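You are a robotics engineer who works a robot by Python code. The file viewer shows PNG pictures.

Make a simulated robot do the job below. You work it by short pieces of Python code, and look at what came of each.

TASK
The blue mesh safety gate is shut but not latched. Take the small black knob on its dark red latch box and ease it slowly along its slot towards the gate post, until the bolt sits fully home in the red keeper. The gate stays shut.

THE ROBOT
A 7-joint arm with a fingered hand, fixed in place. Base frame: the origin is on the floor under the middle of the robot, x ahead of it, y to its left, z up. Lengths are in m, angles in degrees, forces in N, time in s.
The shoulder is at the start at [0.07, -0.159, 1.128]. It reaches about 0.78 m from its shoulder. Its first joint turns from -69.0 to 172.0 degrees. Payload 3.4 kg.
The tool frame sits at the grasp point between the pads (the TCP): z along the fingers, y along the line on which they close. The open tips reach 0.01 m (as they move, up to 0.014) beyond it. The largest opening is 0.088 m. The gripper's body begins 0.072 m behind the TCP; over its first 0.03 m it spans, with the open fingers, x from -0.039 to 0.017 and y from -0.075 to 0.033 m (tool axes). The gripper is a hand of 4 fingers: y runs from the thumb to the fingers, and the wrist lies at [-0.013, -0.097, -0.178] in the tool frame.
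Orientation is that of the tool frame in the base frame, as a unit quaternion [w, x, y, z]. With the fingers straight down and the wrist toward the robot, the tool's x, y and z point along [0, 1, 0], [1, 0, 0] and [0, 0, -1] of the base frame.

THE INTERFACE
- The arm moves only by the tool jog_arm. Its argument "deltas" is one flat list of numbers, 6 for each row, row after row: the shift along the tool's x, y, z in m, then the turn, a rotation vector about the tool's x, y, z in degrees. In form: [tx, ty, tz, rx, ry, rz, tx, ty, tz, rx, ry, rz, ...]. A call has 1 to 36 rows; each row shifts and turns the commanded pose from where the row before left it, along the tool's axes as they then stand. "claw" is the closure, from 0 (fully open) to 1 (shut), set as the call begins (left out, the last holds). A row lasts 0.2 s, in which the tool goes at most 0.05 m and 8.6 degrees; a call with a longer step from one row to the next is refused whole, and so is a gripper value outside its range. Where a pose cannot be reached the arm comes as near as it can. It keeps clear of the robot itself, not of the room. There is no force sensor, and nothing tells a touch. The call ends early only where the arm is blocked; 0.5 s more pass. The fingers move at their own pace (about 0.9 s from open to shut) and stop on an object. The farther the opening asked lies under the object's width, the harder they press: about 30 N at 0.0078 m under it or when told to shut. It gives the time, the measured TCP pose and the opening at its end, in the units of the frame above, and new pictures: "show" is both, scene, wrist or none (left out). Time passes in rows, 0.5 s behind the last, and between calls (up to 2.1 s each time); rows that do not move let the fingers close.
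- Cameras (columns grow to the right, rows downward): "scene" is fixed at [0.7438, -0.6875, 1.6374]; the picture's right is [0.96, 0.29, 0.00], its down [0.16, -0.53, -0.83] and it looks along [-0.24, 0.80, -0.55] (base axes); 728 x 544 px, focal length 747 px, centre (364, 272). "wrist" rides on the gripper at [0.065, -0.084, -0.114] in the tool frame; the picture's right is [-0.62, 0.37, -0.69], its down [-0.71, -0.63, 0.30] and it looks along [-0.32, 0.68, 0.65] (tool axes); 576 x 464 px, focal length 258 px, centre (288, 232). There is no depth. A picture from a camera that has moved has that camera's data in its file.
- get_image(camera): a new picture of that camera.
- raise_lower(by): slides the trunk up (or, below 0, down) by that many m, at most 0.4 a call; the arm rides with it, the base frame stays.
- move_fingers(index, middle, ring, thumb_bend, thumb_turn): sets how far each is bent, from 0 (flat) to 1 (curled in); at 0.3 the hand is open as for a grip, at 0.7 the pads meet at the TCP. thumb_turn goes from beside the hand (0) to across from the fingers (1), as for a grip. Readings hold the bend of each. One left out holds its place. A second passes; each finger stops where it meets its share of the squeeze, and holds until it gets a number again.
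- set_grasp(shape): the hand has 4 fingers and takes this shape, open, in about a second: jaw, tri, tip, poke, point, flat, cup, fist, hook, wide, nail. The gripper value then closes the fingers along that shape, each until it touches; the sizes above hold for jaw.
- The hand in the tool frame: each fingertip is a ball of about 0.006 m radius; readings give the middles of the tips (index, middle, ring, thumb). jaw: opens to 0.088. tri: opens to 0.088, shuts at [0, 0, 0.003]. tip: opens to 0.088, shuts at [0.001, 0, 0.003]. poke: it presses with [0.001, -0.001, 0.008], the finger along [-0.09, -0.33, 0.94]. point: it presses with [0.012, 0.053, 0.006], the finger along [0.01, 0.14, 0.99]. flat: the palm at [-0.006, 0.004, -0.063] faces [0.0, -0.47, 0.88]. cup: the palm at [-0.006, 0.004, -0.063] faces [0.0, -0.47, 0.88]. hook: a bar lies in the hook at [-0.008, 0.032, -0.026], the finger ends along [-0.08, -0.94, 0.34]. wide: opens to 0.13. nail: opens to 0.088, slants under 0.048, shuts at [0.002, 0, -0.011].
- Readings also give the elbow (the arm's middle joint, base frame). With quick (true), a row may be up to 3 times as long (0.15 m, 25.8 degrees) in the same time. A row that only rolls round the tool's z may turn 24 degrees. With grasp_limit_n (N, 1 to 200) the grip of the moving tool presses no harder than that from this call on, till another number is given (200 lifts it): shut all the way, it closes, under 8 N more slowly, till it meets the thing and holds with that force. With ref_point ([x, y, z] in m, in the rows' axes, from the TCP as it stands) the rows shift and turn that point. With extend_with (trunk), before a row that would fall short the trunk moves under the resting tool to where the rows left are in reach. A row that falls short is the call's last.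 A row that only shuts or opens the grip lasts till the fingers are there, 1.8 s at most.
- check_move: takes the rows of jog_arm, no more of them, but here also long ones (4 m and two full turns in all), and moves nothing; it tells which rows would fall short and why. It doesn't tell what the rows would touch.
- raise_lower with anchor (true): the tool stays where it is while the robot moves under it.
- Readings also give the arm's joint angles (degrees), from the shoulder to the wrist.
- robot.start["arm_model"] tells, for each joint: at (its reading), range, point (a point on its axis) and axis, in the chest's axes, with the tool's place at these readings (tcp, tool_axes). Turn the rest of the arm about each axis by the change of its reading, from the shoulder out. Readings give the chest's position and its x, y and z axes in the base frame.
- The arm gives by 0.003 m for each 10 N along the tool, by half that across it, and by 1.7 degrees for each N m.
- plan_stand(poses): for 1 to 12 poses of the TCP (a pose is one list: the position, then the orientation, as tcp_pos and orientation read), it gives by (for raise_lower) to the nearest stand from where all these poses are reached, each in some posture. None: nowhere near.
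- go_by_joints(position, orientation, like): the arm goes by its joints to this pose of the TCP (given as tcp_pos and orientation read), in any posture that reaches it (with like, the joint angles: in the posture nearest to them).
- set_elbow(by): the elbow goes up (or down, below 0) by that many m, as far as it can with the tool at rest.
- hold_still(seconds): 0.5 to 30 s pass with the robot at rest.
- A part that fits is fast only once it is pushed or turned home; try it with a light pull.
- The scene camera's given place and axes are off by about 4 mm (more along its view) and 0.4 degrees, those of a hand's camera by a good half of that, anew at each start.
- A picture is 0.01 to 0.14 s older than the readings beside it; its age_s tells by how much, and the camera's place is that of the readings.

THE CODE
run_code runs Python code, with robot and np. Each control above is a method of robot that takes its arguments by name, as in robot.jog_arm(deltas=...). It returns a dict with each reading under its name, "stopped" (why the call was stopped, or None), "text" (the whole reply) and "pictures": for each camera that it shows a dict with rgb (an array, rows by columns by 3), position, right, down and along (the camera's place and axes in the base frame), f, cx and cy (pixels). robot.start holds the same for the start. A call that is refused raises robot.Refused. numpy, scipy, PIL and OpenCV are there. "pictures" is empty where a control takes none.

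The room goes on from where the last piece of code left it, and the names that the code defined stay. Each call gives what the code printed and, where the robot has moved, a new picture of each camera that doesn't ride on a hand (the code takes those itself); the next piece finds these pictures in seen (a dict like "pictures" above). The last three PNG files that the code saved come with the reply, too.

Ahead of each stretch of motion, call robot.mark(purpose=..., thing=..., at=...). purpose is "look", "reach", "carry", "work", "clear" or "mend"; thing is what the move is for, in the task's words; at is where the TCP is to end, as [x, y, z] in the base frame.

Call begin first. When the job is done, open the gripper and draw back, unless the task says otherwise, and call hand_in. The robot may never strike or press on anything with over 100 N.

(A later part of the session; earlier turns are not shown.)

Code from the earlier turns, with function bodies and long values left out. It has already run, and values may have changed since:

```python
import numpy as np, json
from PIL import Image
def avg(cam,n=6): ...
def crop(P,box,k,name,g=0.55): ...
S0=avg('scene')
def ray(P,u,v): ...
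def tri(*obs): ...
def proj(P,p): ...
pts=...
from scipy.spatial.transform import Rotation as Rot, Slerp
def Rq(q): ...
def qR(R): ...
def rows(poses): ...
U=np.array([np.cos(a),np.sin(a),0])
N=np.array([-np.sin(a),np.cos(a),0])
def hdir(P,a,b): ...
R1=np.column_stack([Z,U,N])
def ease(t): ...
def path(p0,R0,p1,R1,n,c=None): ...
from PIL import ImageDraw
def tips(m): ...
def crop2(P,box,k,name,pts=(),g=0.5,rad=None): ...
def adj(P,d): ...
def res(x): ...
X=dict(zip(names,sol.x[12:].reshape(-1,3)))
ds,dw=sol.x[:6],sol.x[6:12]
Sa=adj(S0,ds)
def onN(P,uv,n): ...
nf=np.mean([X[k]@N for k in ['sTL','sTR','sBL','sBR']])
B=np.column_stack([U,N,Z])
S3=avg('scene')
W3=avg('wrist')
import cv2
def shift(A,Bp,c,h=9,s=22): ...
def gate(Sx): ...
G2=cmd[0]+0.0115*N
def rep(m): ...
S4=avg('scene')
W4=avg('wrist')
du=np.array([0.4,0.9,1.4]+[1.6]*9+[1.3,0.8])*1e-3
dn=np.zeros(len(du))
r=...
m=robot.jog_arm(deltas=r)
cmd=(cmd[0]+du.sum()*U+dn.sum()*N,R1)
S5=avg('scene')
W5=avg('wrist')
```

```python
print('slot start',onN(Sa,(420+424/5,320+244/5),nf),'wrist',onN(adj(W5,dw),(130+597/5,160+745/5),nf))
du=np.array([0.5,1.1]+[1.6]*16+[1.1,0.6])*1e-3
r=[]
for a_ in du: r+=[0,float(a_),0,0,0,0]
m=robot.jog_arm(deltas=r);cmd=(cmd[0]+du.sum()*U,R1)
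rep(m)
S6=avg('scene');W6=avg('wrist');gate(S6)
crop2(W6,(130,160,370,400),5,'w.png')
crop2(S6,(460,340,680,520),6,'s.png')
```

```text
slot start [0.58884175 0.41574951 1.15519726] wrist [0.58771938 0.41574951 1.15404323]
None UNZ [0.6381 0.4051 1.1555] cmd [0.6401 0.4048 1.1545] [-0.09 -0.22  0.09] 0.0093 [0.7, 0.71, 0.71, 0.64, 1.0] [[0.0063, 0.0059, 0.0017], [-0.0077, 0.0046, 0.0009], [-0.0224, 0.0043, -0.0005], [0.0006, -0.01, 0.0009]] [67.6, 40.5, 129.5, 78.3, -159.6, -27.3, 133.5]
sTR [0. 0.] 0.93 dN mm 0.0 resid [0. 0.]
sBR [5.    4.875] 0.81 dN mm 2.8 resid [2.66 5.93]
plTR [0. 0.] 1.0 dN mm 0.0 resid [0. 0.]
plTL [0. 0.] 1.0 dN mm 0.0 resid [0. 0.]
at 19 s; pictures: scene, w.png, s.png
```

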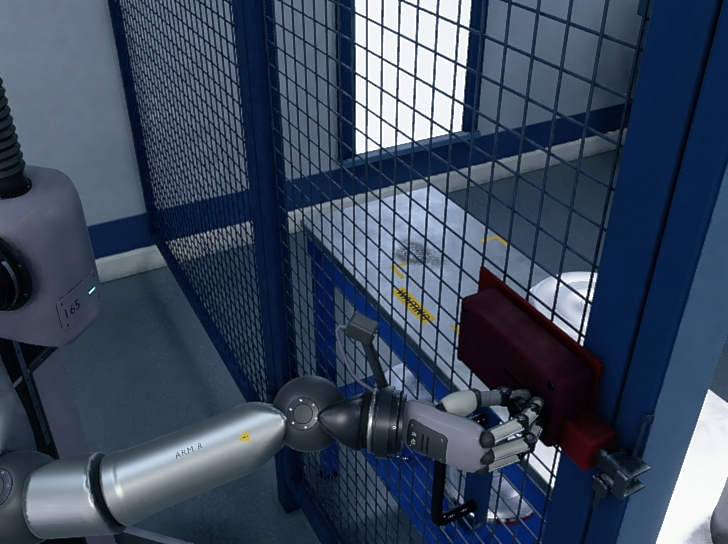

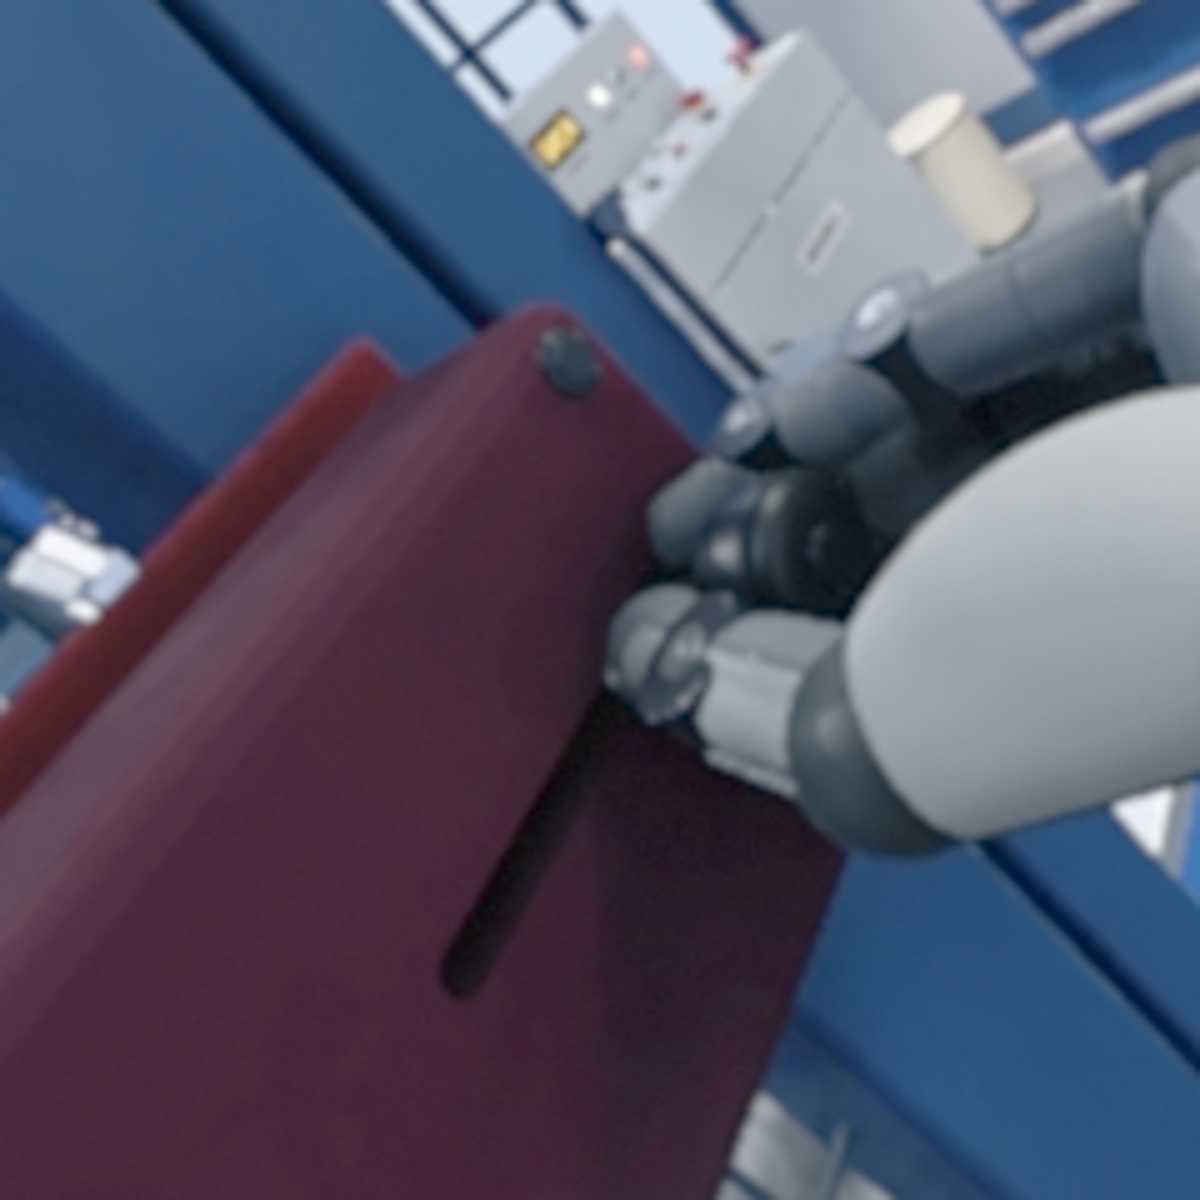

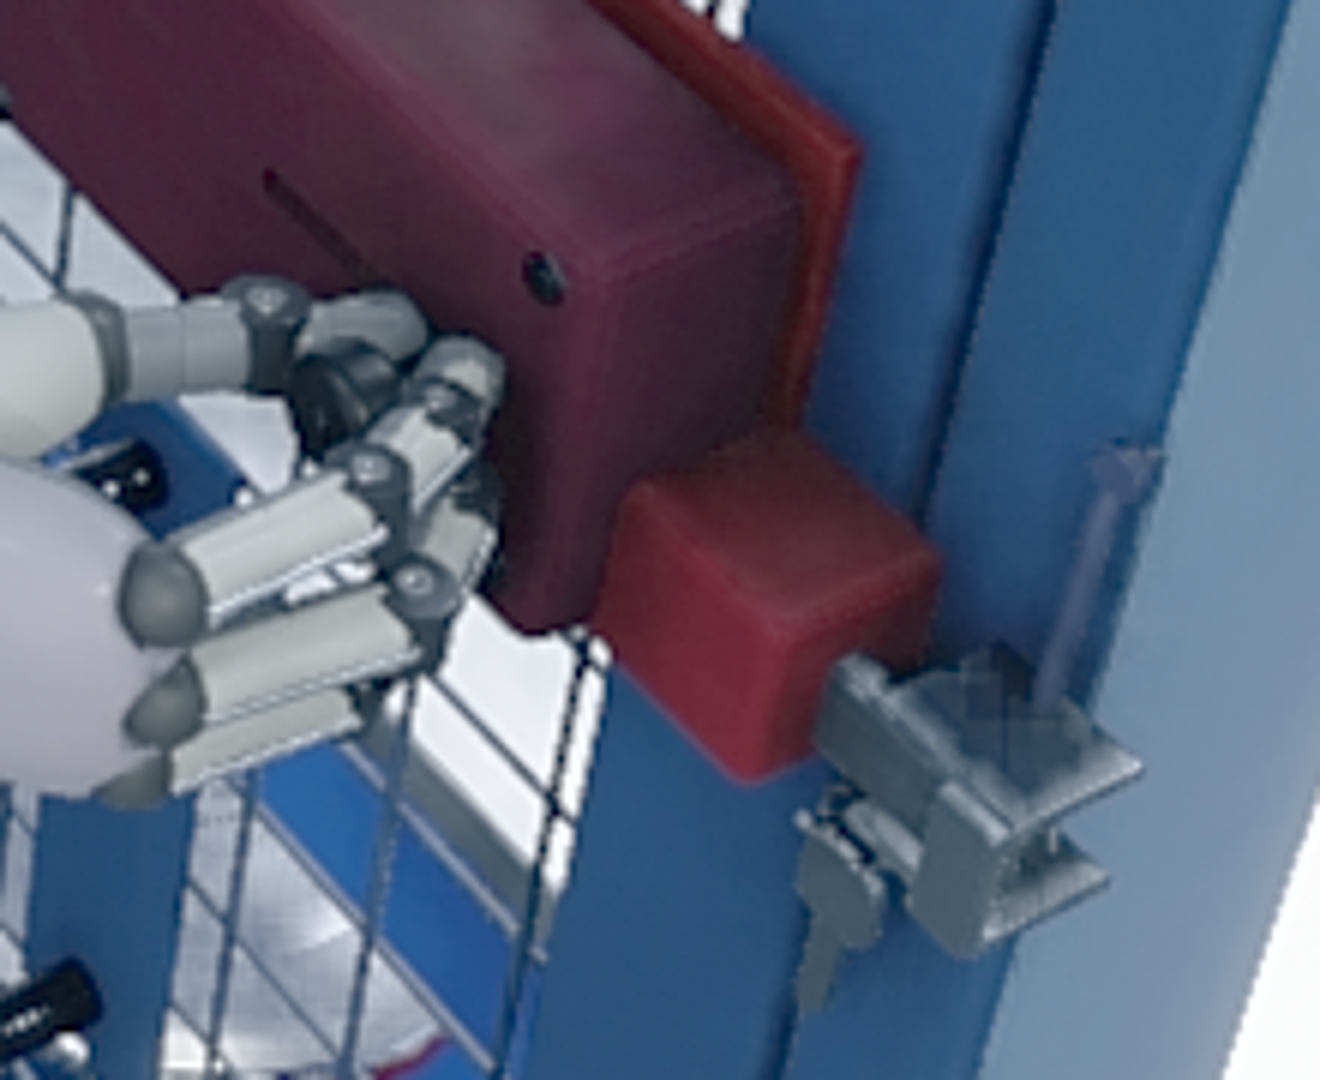

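```python
def knobover(P,Pa,u,box,k,name):
    a=(255*(np.clip(P['rgb'],0,255)/255.)**0.42).astype(np.uint8)
    im=Image.fromarray(a).crop(box); im=im.resize((im.width*k,im.height*k),Image.BICUBIC); d=ImageDraw.Draw(im)
    for nn,rr in [(0.3900,0.0105),(0.4005,0.0105)]:
        for t in np.linspace(0,2*np.pi,40):
            p=B@np.array([u+rr*np.cos(t),nn,1.1541+rr*np.sin(t)]);x,y=(proj(Pa,p)-box[:2])*k
            d.ellipse([x-1.5,y-1.5,x+1.5,y+1.5],fill='yellow')
    return im
def sheet(ims,name):
    o=Image.new('RGB',(sum(i.width for i in ims),max(i.height for i in ims)));x=0
    for i in ims:o.paste(i,(x,0));x+=i.width
    o.save(name)
def kb(u,h=22):
    c=proj(Sa,B@np.array([u,0.395,1.1541])).astype(int);return (c[0]-h,c[1]-h,c[0]+h,c[1]+h)
sheet([knobover(S0,Sa,0.5919,kb(0.5919),12,''),knobover(S5,Sa,0.610,kb(0.610),12,''),knobover(S6,Sa,0.638,kb(0.638),12,'')],'s.png')
sheet([knobover(W4,adj(W4,dw),0.5919,(250,230,330,310),7,''),knobover(W5,adj(W5,dw),0.610,(250,230,330,310),7,''),knobover(W6,adj(W6,dw),0.638,(250,230,330,310),7,'')],'w.png')
print(shift(W4,W5,(287,268),h=8,s=6),shift(W4,W6,(287,268),h=8,s=6))
print(onN(adj(W6,dw),(130+455/5,160+997/5),nf))
```

```text
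(array([0.125, 0.625]), 0.99) (array([-1.25,  0.75]), 0.99)
[0.58721361 0.41574951 1.1545886 ]
at 19 s; pictures: s.png, w.png
```

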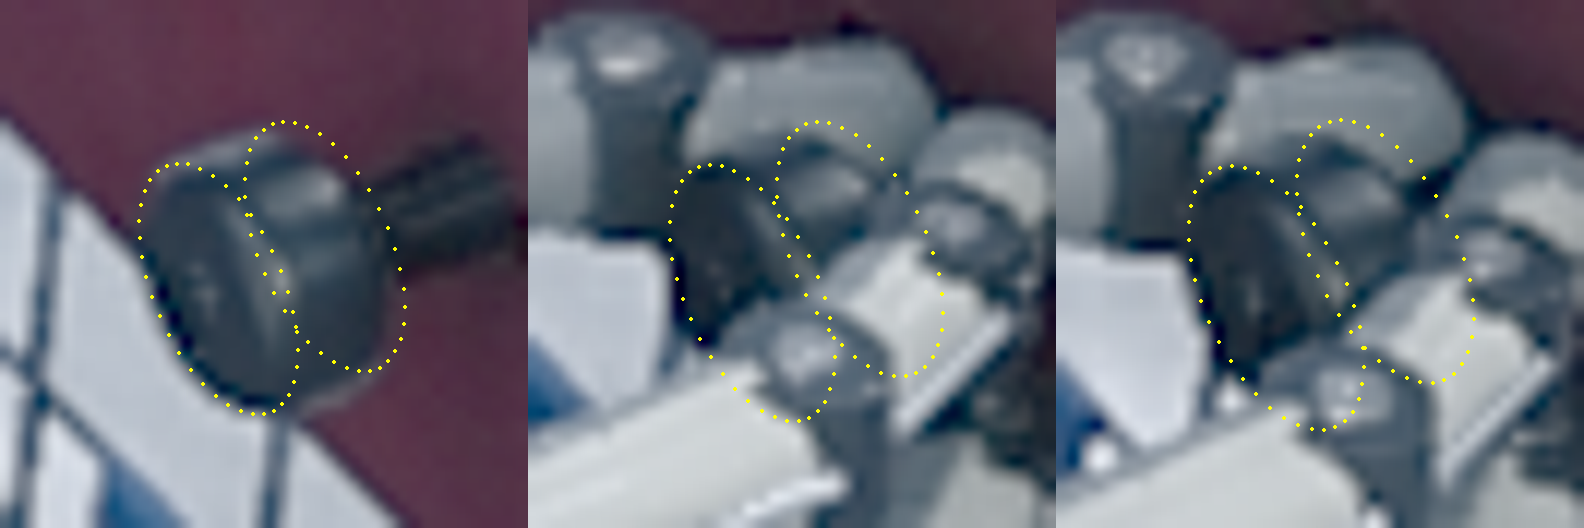

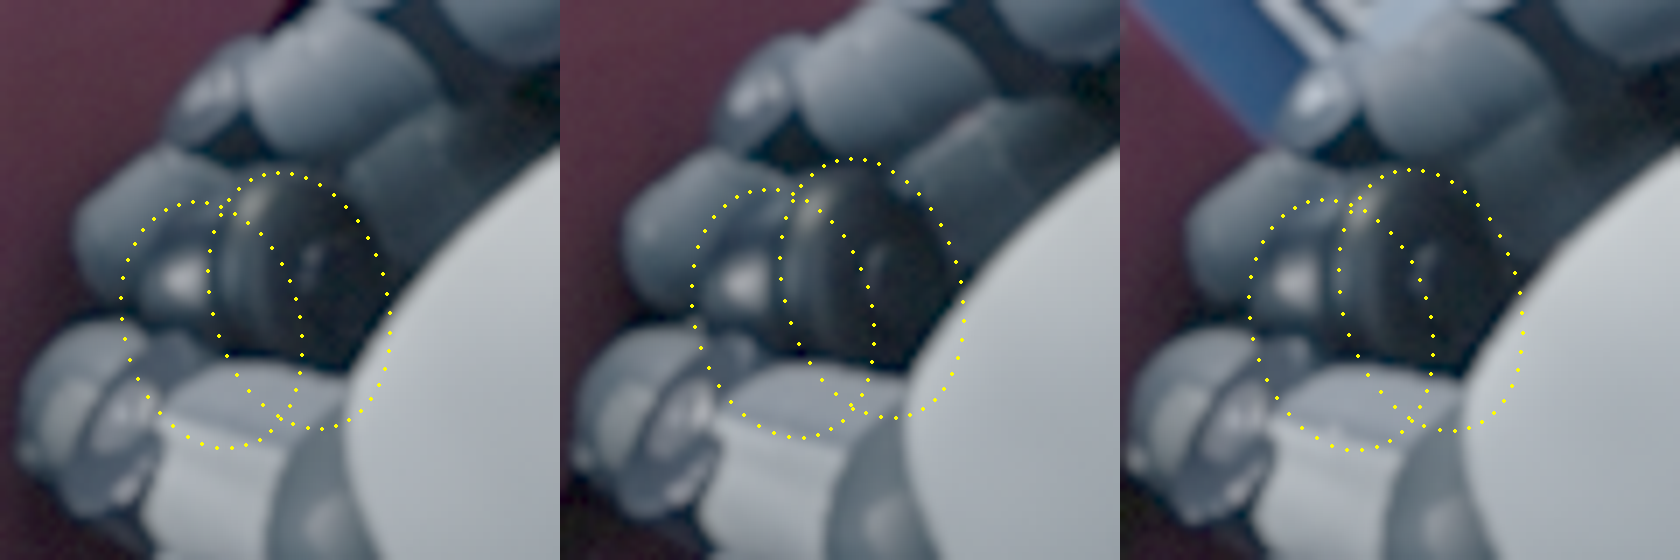

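```python
du=np.array([0.6,1,1,1,1,1,0.9,0.6,0.4])*1e-3
robot.mark(purpose='work',thing='small black knob: slide until the bolt is fully home',at=[float(x) for x in cmd[0]+du.sum()*U])
r=[]
for a_ in du: r+=[0,float(a_),0,0,0,0]
m=robot.jog_arm(deltas=r);cmd=(cmd[0]+du.sum()*U,R1)
rep(m)
S7=avg('scene');W7=avg('wrist');gate(S7)
def knobshift(A,Bp,u):
    c=proj(Sa,B@np.array([u,0.392,1.1541]));sh,q=shift(A,Bp,c,h=7,s=10);J=proj(Sa,B@np.array([u+0.001,0.392,1.1541]))-c
    print('knob shift',sh,q,'mm',round(sh@J/(J@J),2))
knobshift(S6,S7,0.638)
print(shift(W6,W7,(287,268),h=8,s=8))
sheet([knobover(S6,Sa,0.638,kb(0.638),12,''),knobover(S7,Sa,0.643,kb(0.643),12,'')],'k.png')
crop2(W7,(130,160,370,400),5,'w.png')
crop2(S7,(460,340,680,520),6,'s.png')
```

```text
None UNZ [0.6455 0.4051 1.1556] cmd [0.6476 0.4048 1.1545] [ 0.01 -0.18 -0.01] 0.0084 [0.7, 0.71, 0.71, 0.65, 1.0] [[0.0049, 0.0064, 0.0033], [-0.0077, 0.0046, 0.0009], [-0.0224, 0.0043, -0.0005], [0.0001, -0.0096, 0.0022]] [68.6, 40.3, 128.6, 76.1, -158.0, -25.8, 132.3]
sTR [0. 0.] 0.93 dN mm 0.0 resid [0. 0.]
sBR [-22.    -17.875] 0.79 dN mm -13.92 resid [-10.38 -23.1 ]
plTR [0. 0.] 1.0 dN mm 0.0 resid [0. 0.]
plTL [0. 0.] 1.0 dN mm 0.0 resid [0. 0.]
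knob shift [4.75  4.375] 0.9 mm 6.69
(array([-0.125,  0.625]), 0.99)
at 21 s; pictures: scene, k.png, w.png, s.png
```

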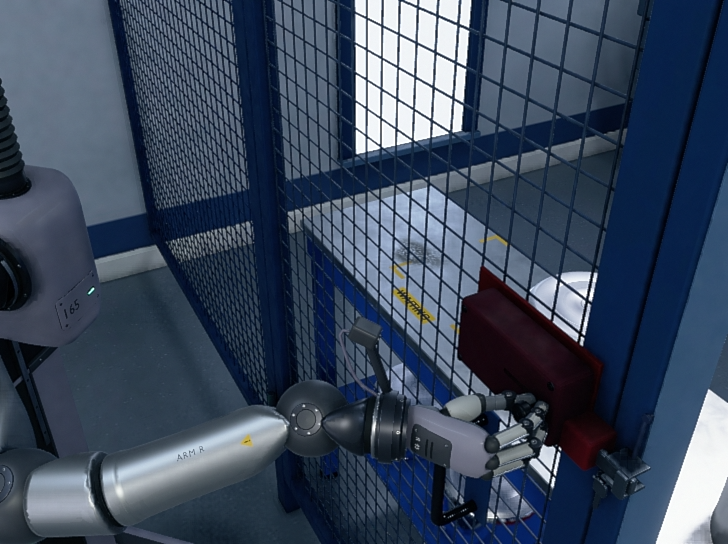

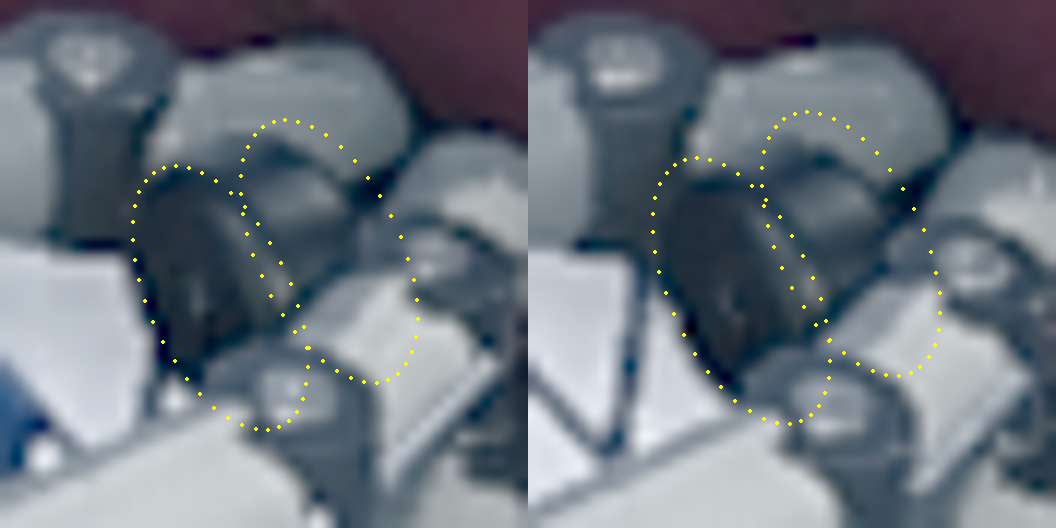

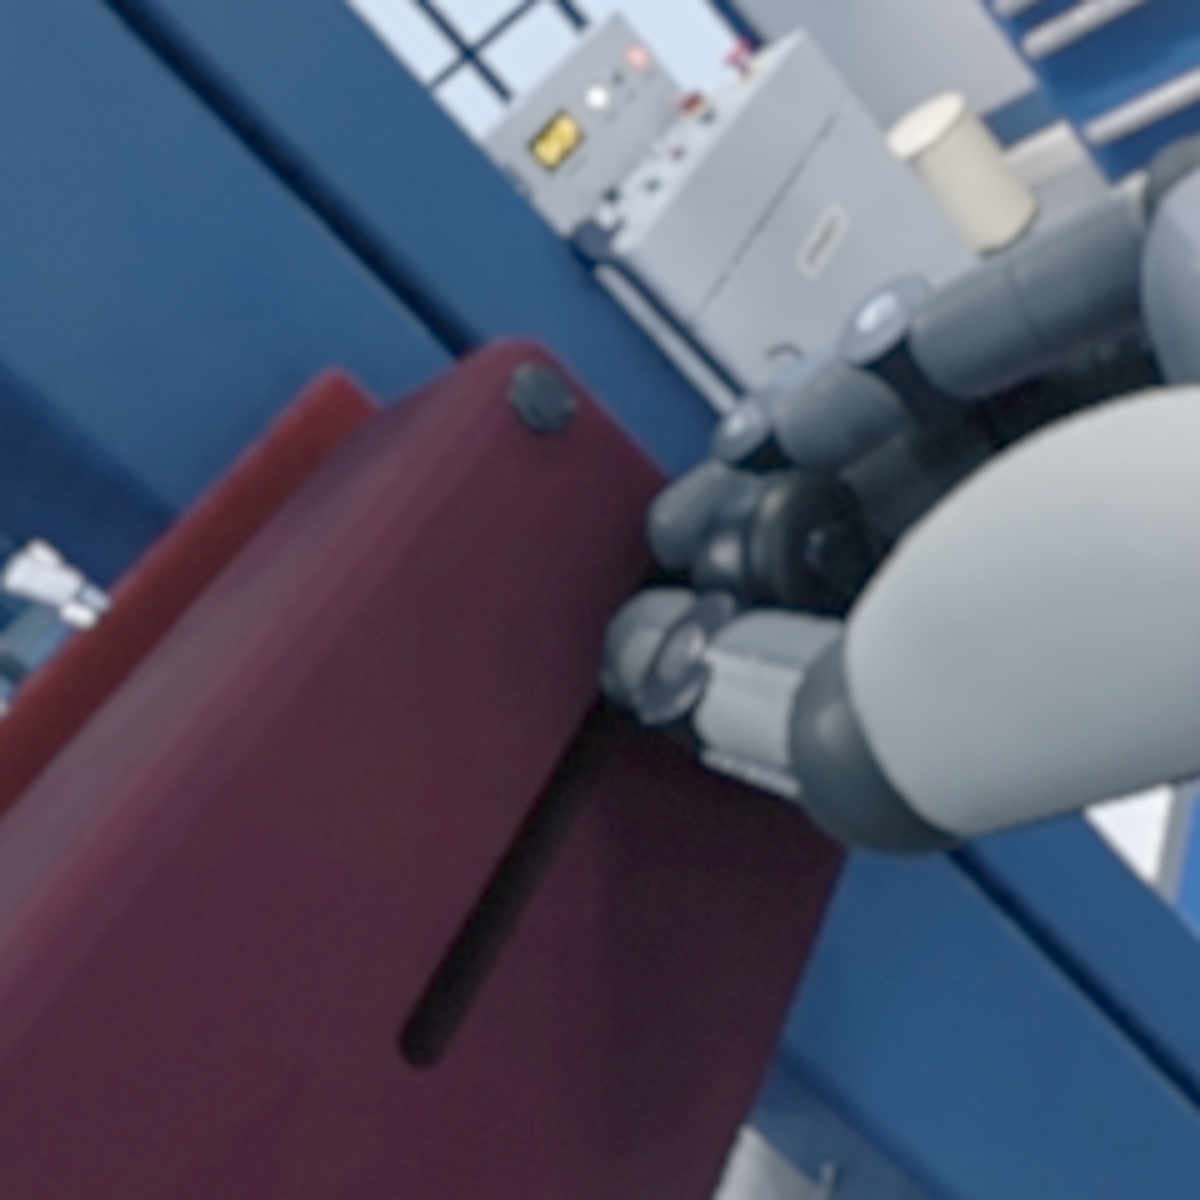

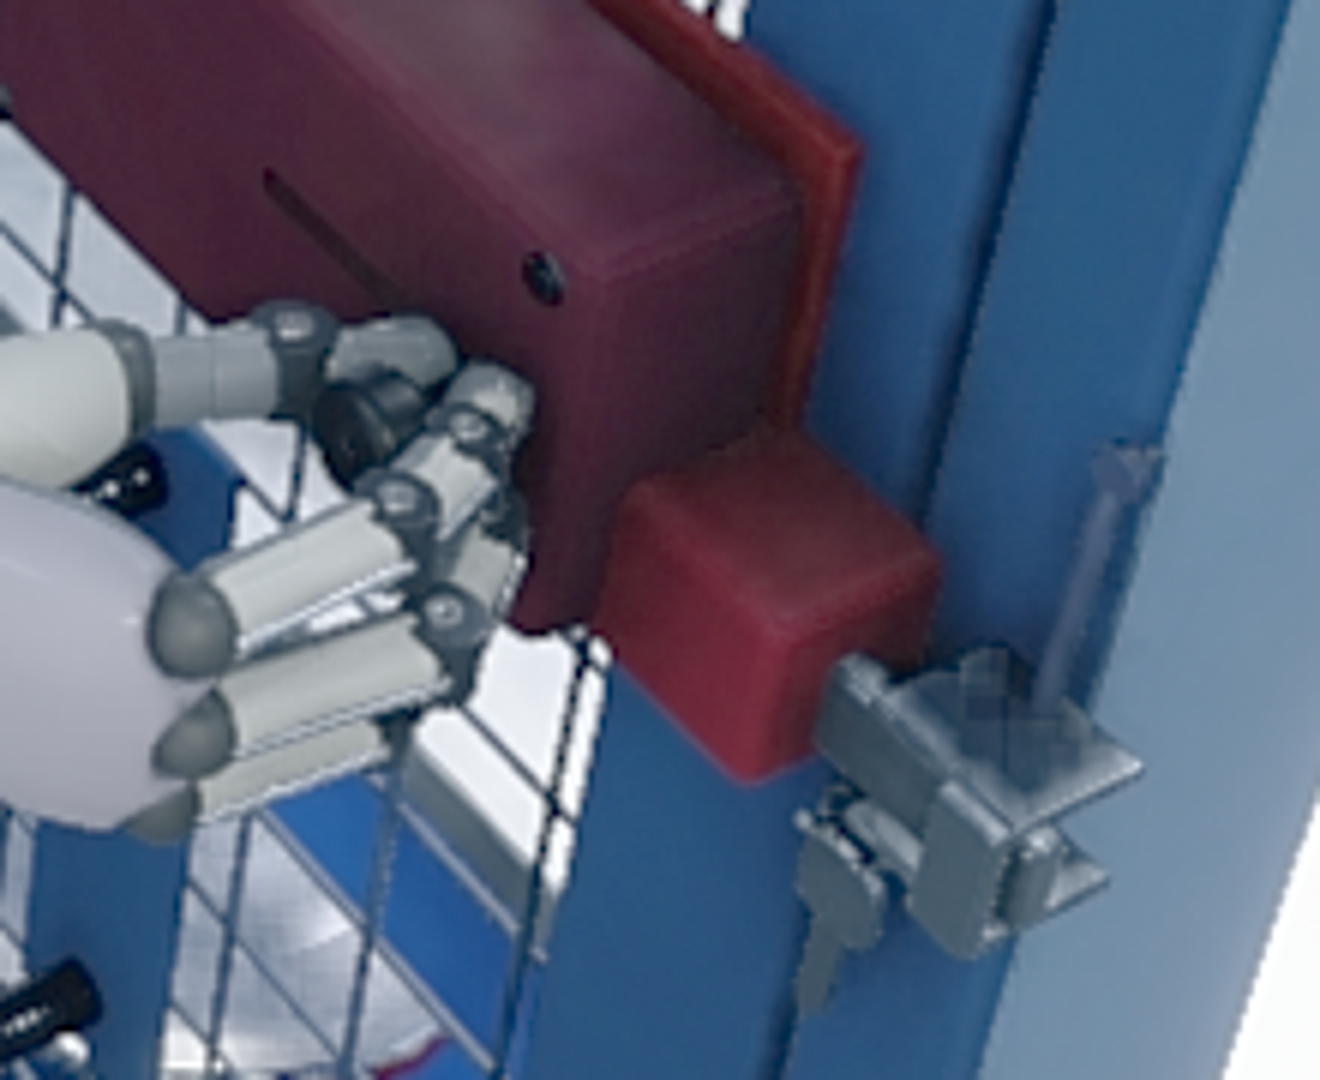

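```python
du=np.array([0.6,0.9,0.9,0.6])*1e-3
robot.mark(purpose='work',thing='small black knob: slide until the bolt is fully home',at=[float(x) for x in cmd[0]+du.sum()*U])
r=[]
for a_ in du: r+=[0,float(a_),0,0,0,0]
m=robot.jog_arm(deltas=r);cmd=(cmd[0]+du.sum()*U,R1)
rep(m)
S8=avg('scene');W8=avg('wrist');gate(S8)
knobshift(S7,S8,0.6447)
print(shift(W7,W8,(287,268),h=8,s=8))
def im_(P,box,k,g=0.55):
    a=(255*(np.clip(P['rgb'],0,255)/255.)**g).astype(np.uint8);im=Image.fromarray(a).crop(box);return im.resize((im.width*k,im.height*k),Image.BICUBIC)
sheet([im_(P,(605,455,655,505),10) for P in (S6,S7,S8)],'k.png')
sheet([im_(P,(245,225,325,315),8,0.45) for P in (W7,W8)],'w.png')
```

```text
None UNZ [0.646  0.4051 1.1556] cmd [0.6506 0.4048 1.1545] [ 0.09 -0.15  0.06] 0.0084 [0.71, 0.71, 0.71, 0.65, 1.0] [[0.0059, 0.0062, 0.0022], [-0.0082, 0.0042, 0.0012], [-0.0224, 0.0043, -0.0005], [0.0006, -0.0104, 0.002]] [68.8, 40.3, 128.3, 75.5, -157.5, -25.1, 132.0]
sTR [0. 0.] 0.92 dN mm 0.0 resid [0. 0.]
sBR [-22.   -17.75] 0.8 dN mm -13.98 resid [-10.34 -22.99]
plTR [0. 0.] 1.0 dN mm 0.0 resid [0. 0.]
plTL [0. 0.] 1.0 dN mm 0.0 resid [0. 0.]
knob shift [0.125 0.125] 0.98 mm 0.18
(array([-0.375,  0.625]), 0.99)
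at 22 s; pictures: scene, k.png, w.png
```

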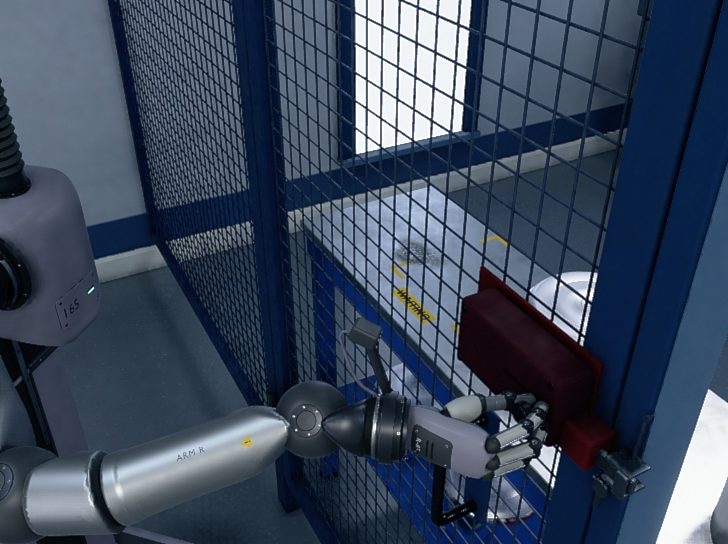

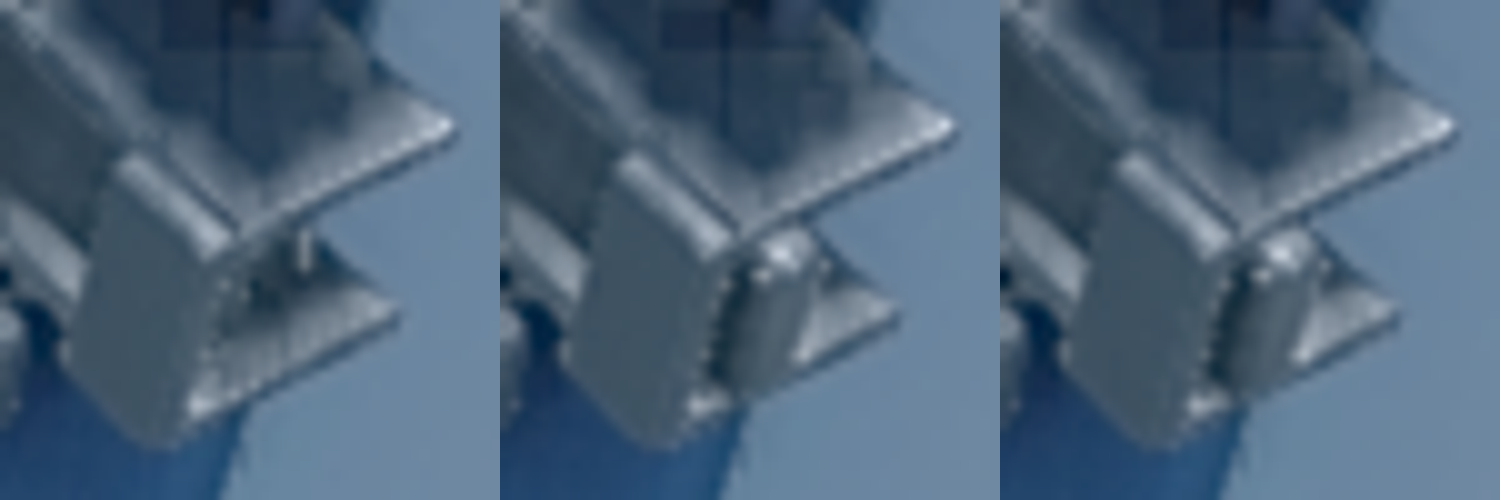

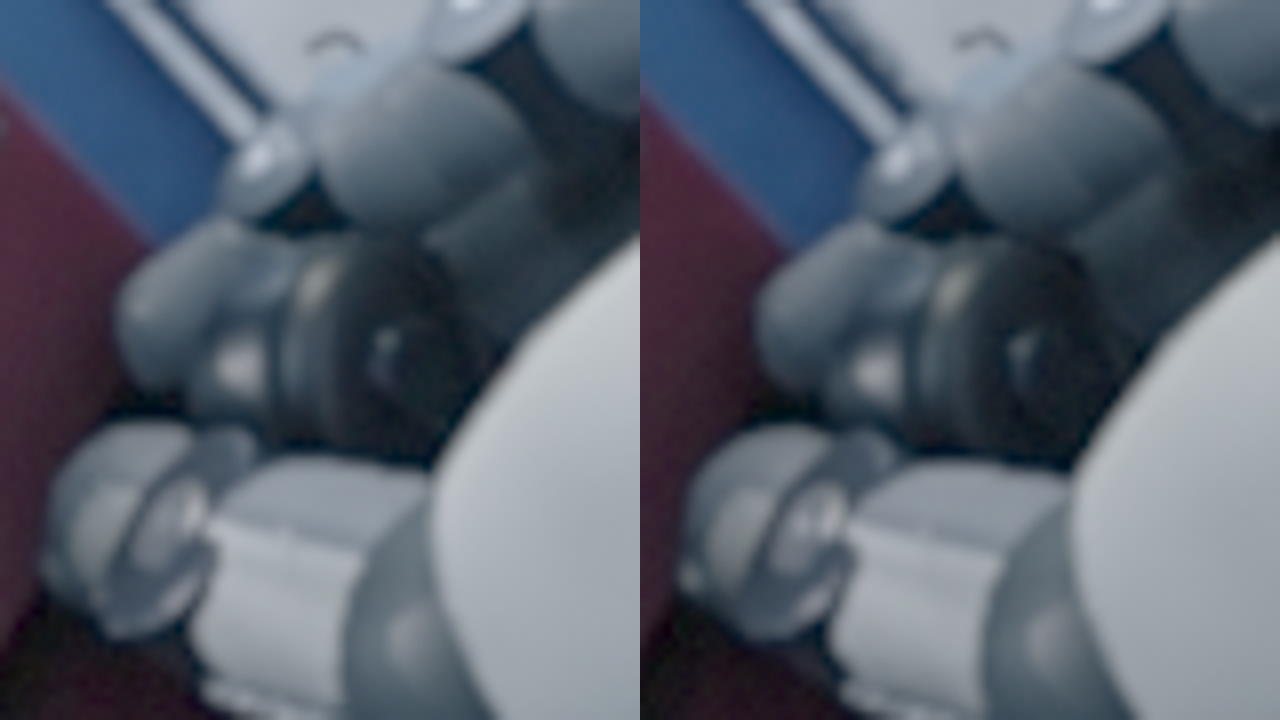

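```python
dz=-np.array([0.5,2,2.5,5,10,16,20,22,20,15,9,4])*1e-3
dy=np.zeros(len(dz));dy[:2]=[-0.003,-0.0015]
r=[]
for a_,b_ in zip(dy,dz): r+=[0,float(a_),float(b_),0,0,0]
c=robot.check_move(deltas=r);print(c['text'])
if 'every row is in reach' in c['text']:
    E=cmd[0]+dy.sum()*U+dz.sum()*N
    robot.mark(purpose='clear',thing='small black knob on the latch box',at=[float(x) for x in E])
    m=robot.jog_arm(deltas=r,claw=0);cmd=(E,R1);rep(m)
    S9=avg('scene');W9=avg('wrist');gate(S9)
    print('bolt tip shift',shift(S8,S9,(632,486),h=6,s=6))
    sheet([im_(P,(605,455,655,505),10) for P in (S8,S9)]+[knobover(S9,Sa,0.6448,kb(0.6448),11,'')],'k.png')
    crop2(S9,(460,340,680,520),6,'s.png')
    crop2(W9,(100,200,340,440),5,'w.png')
```

```text
every row is in reach
fingertips at the last pose, as now bent (base frame): [[0.663, -0.256, 1.16], [0.661, -0.255, 1.147], [0.66, -0.256, 1.132], [0.651, -0.244, 1.156]]
None UNZ [0.6457 0.2803 1.1548] cmd [0.6461 0.2788 1.1545] [ 0.19 -0.04  0.11] 0.0807 [0.3, 0.3, 0.3, 0.35, 0.97] [[0.0066, 0.0506, 0.0018], [-0.0093, 0.0502, 0.003], [-0.0229, 0.0515, 0.0], [0.0002, -0.0498, 0.0013]] [58.3, 65.9, 133.3, 97.2, -149.7, -22.2, 136.5]
sTR [0. 0.] 0.97 dN mm 0.0 resid [0. 0.]
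sBR [0. 0.] 1.0 dN mm 0.0 resid [0. 0.]
plTR [0.    0.125] 1.0 dN mm -0.05 resid [0.04 0.11]
plTL [0. 0.] 1.0 dN mm 0.0 resid [0. 0.]
bolt tip shift (array([0., 0.]), 1.0)
at 27 s; pictures: scene, k.png, s.png, w.png
```

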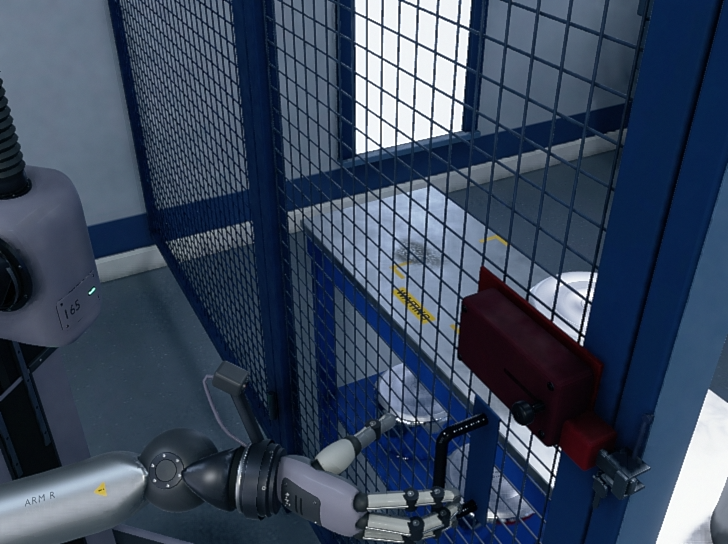

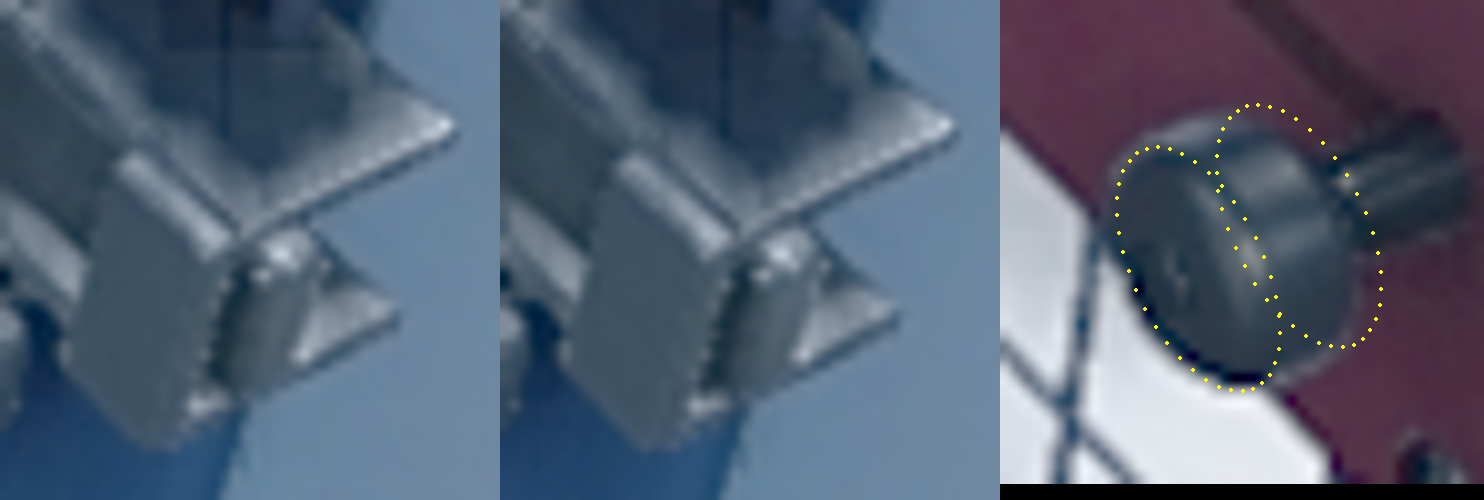

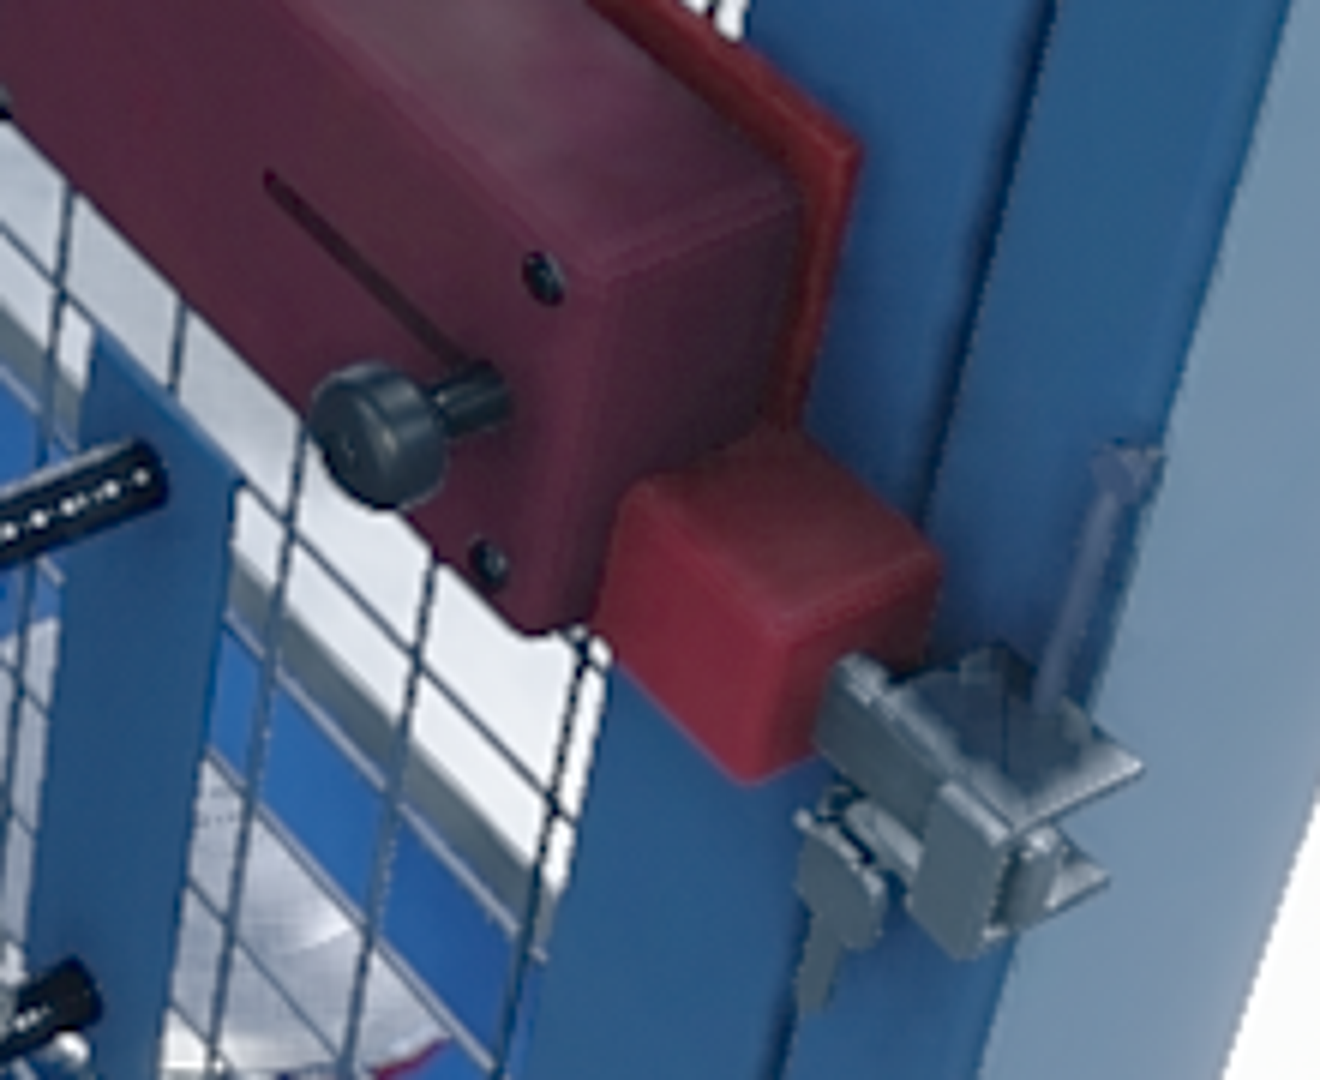

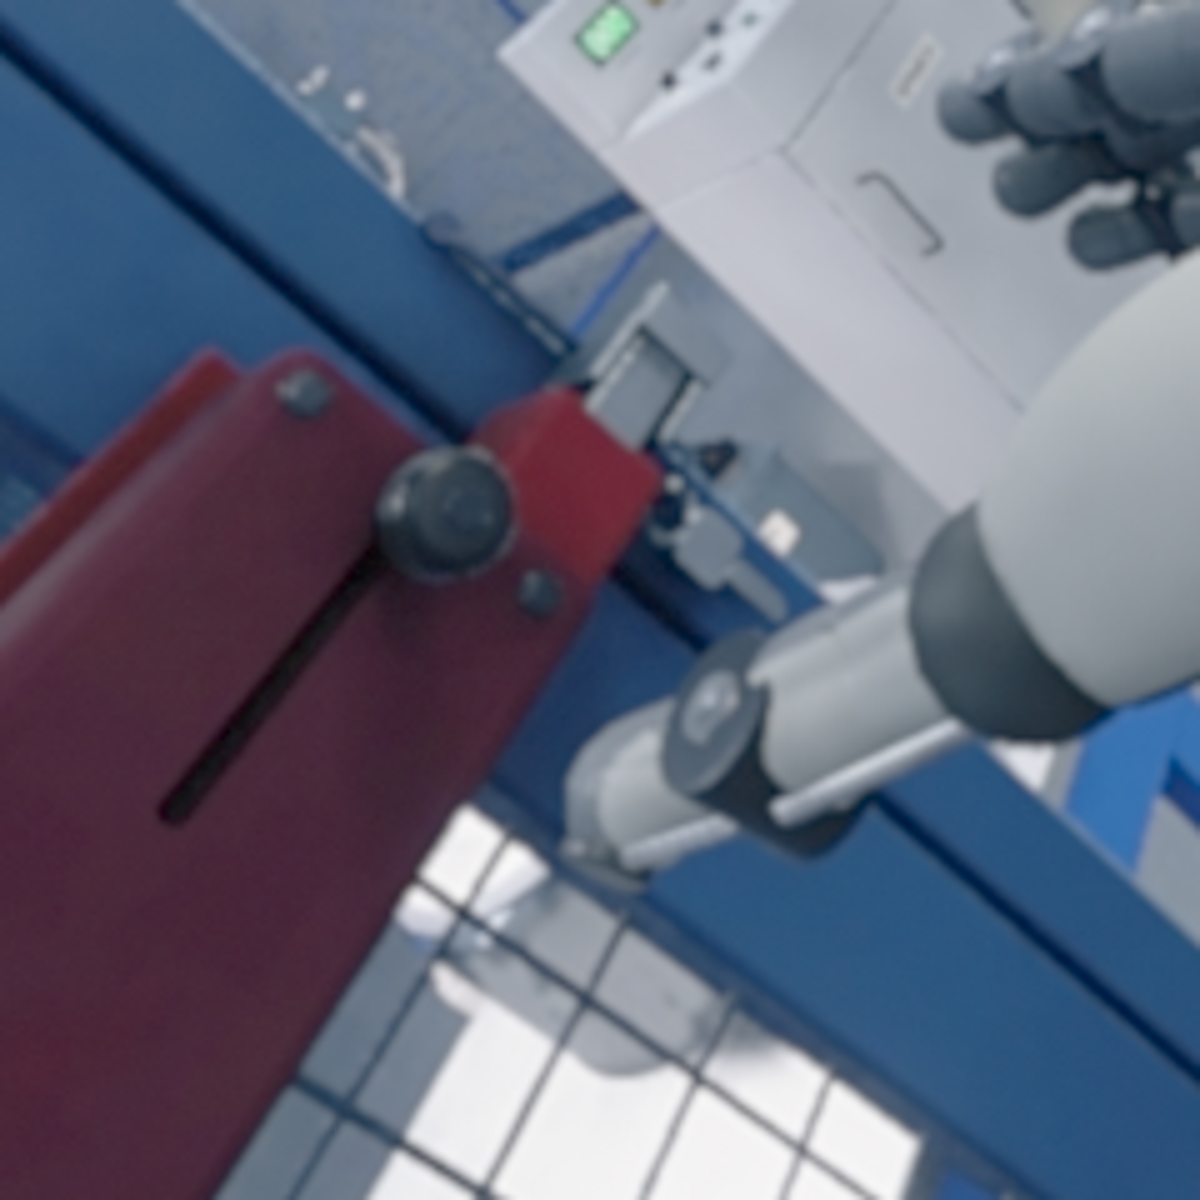

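Request:
hand_in()

```text
Handed in.
```

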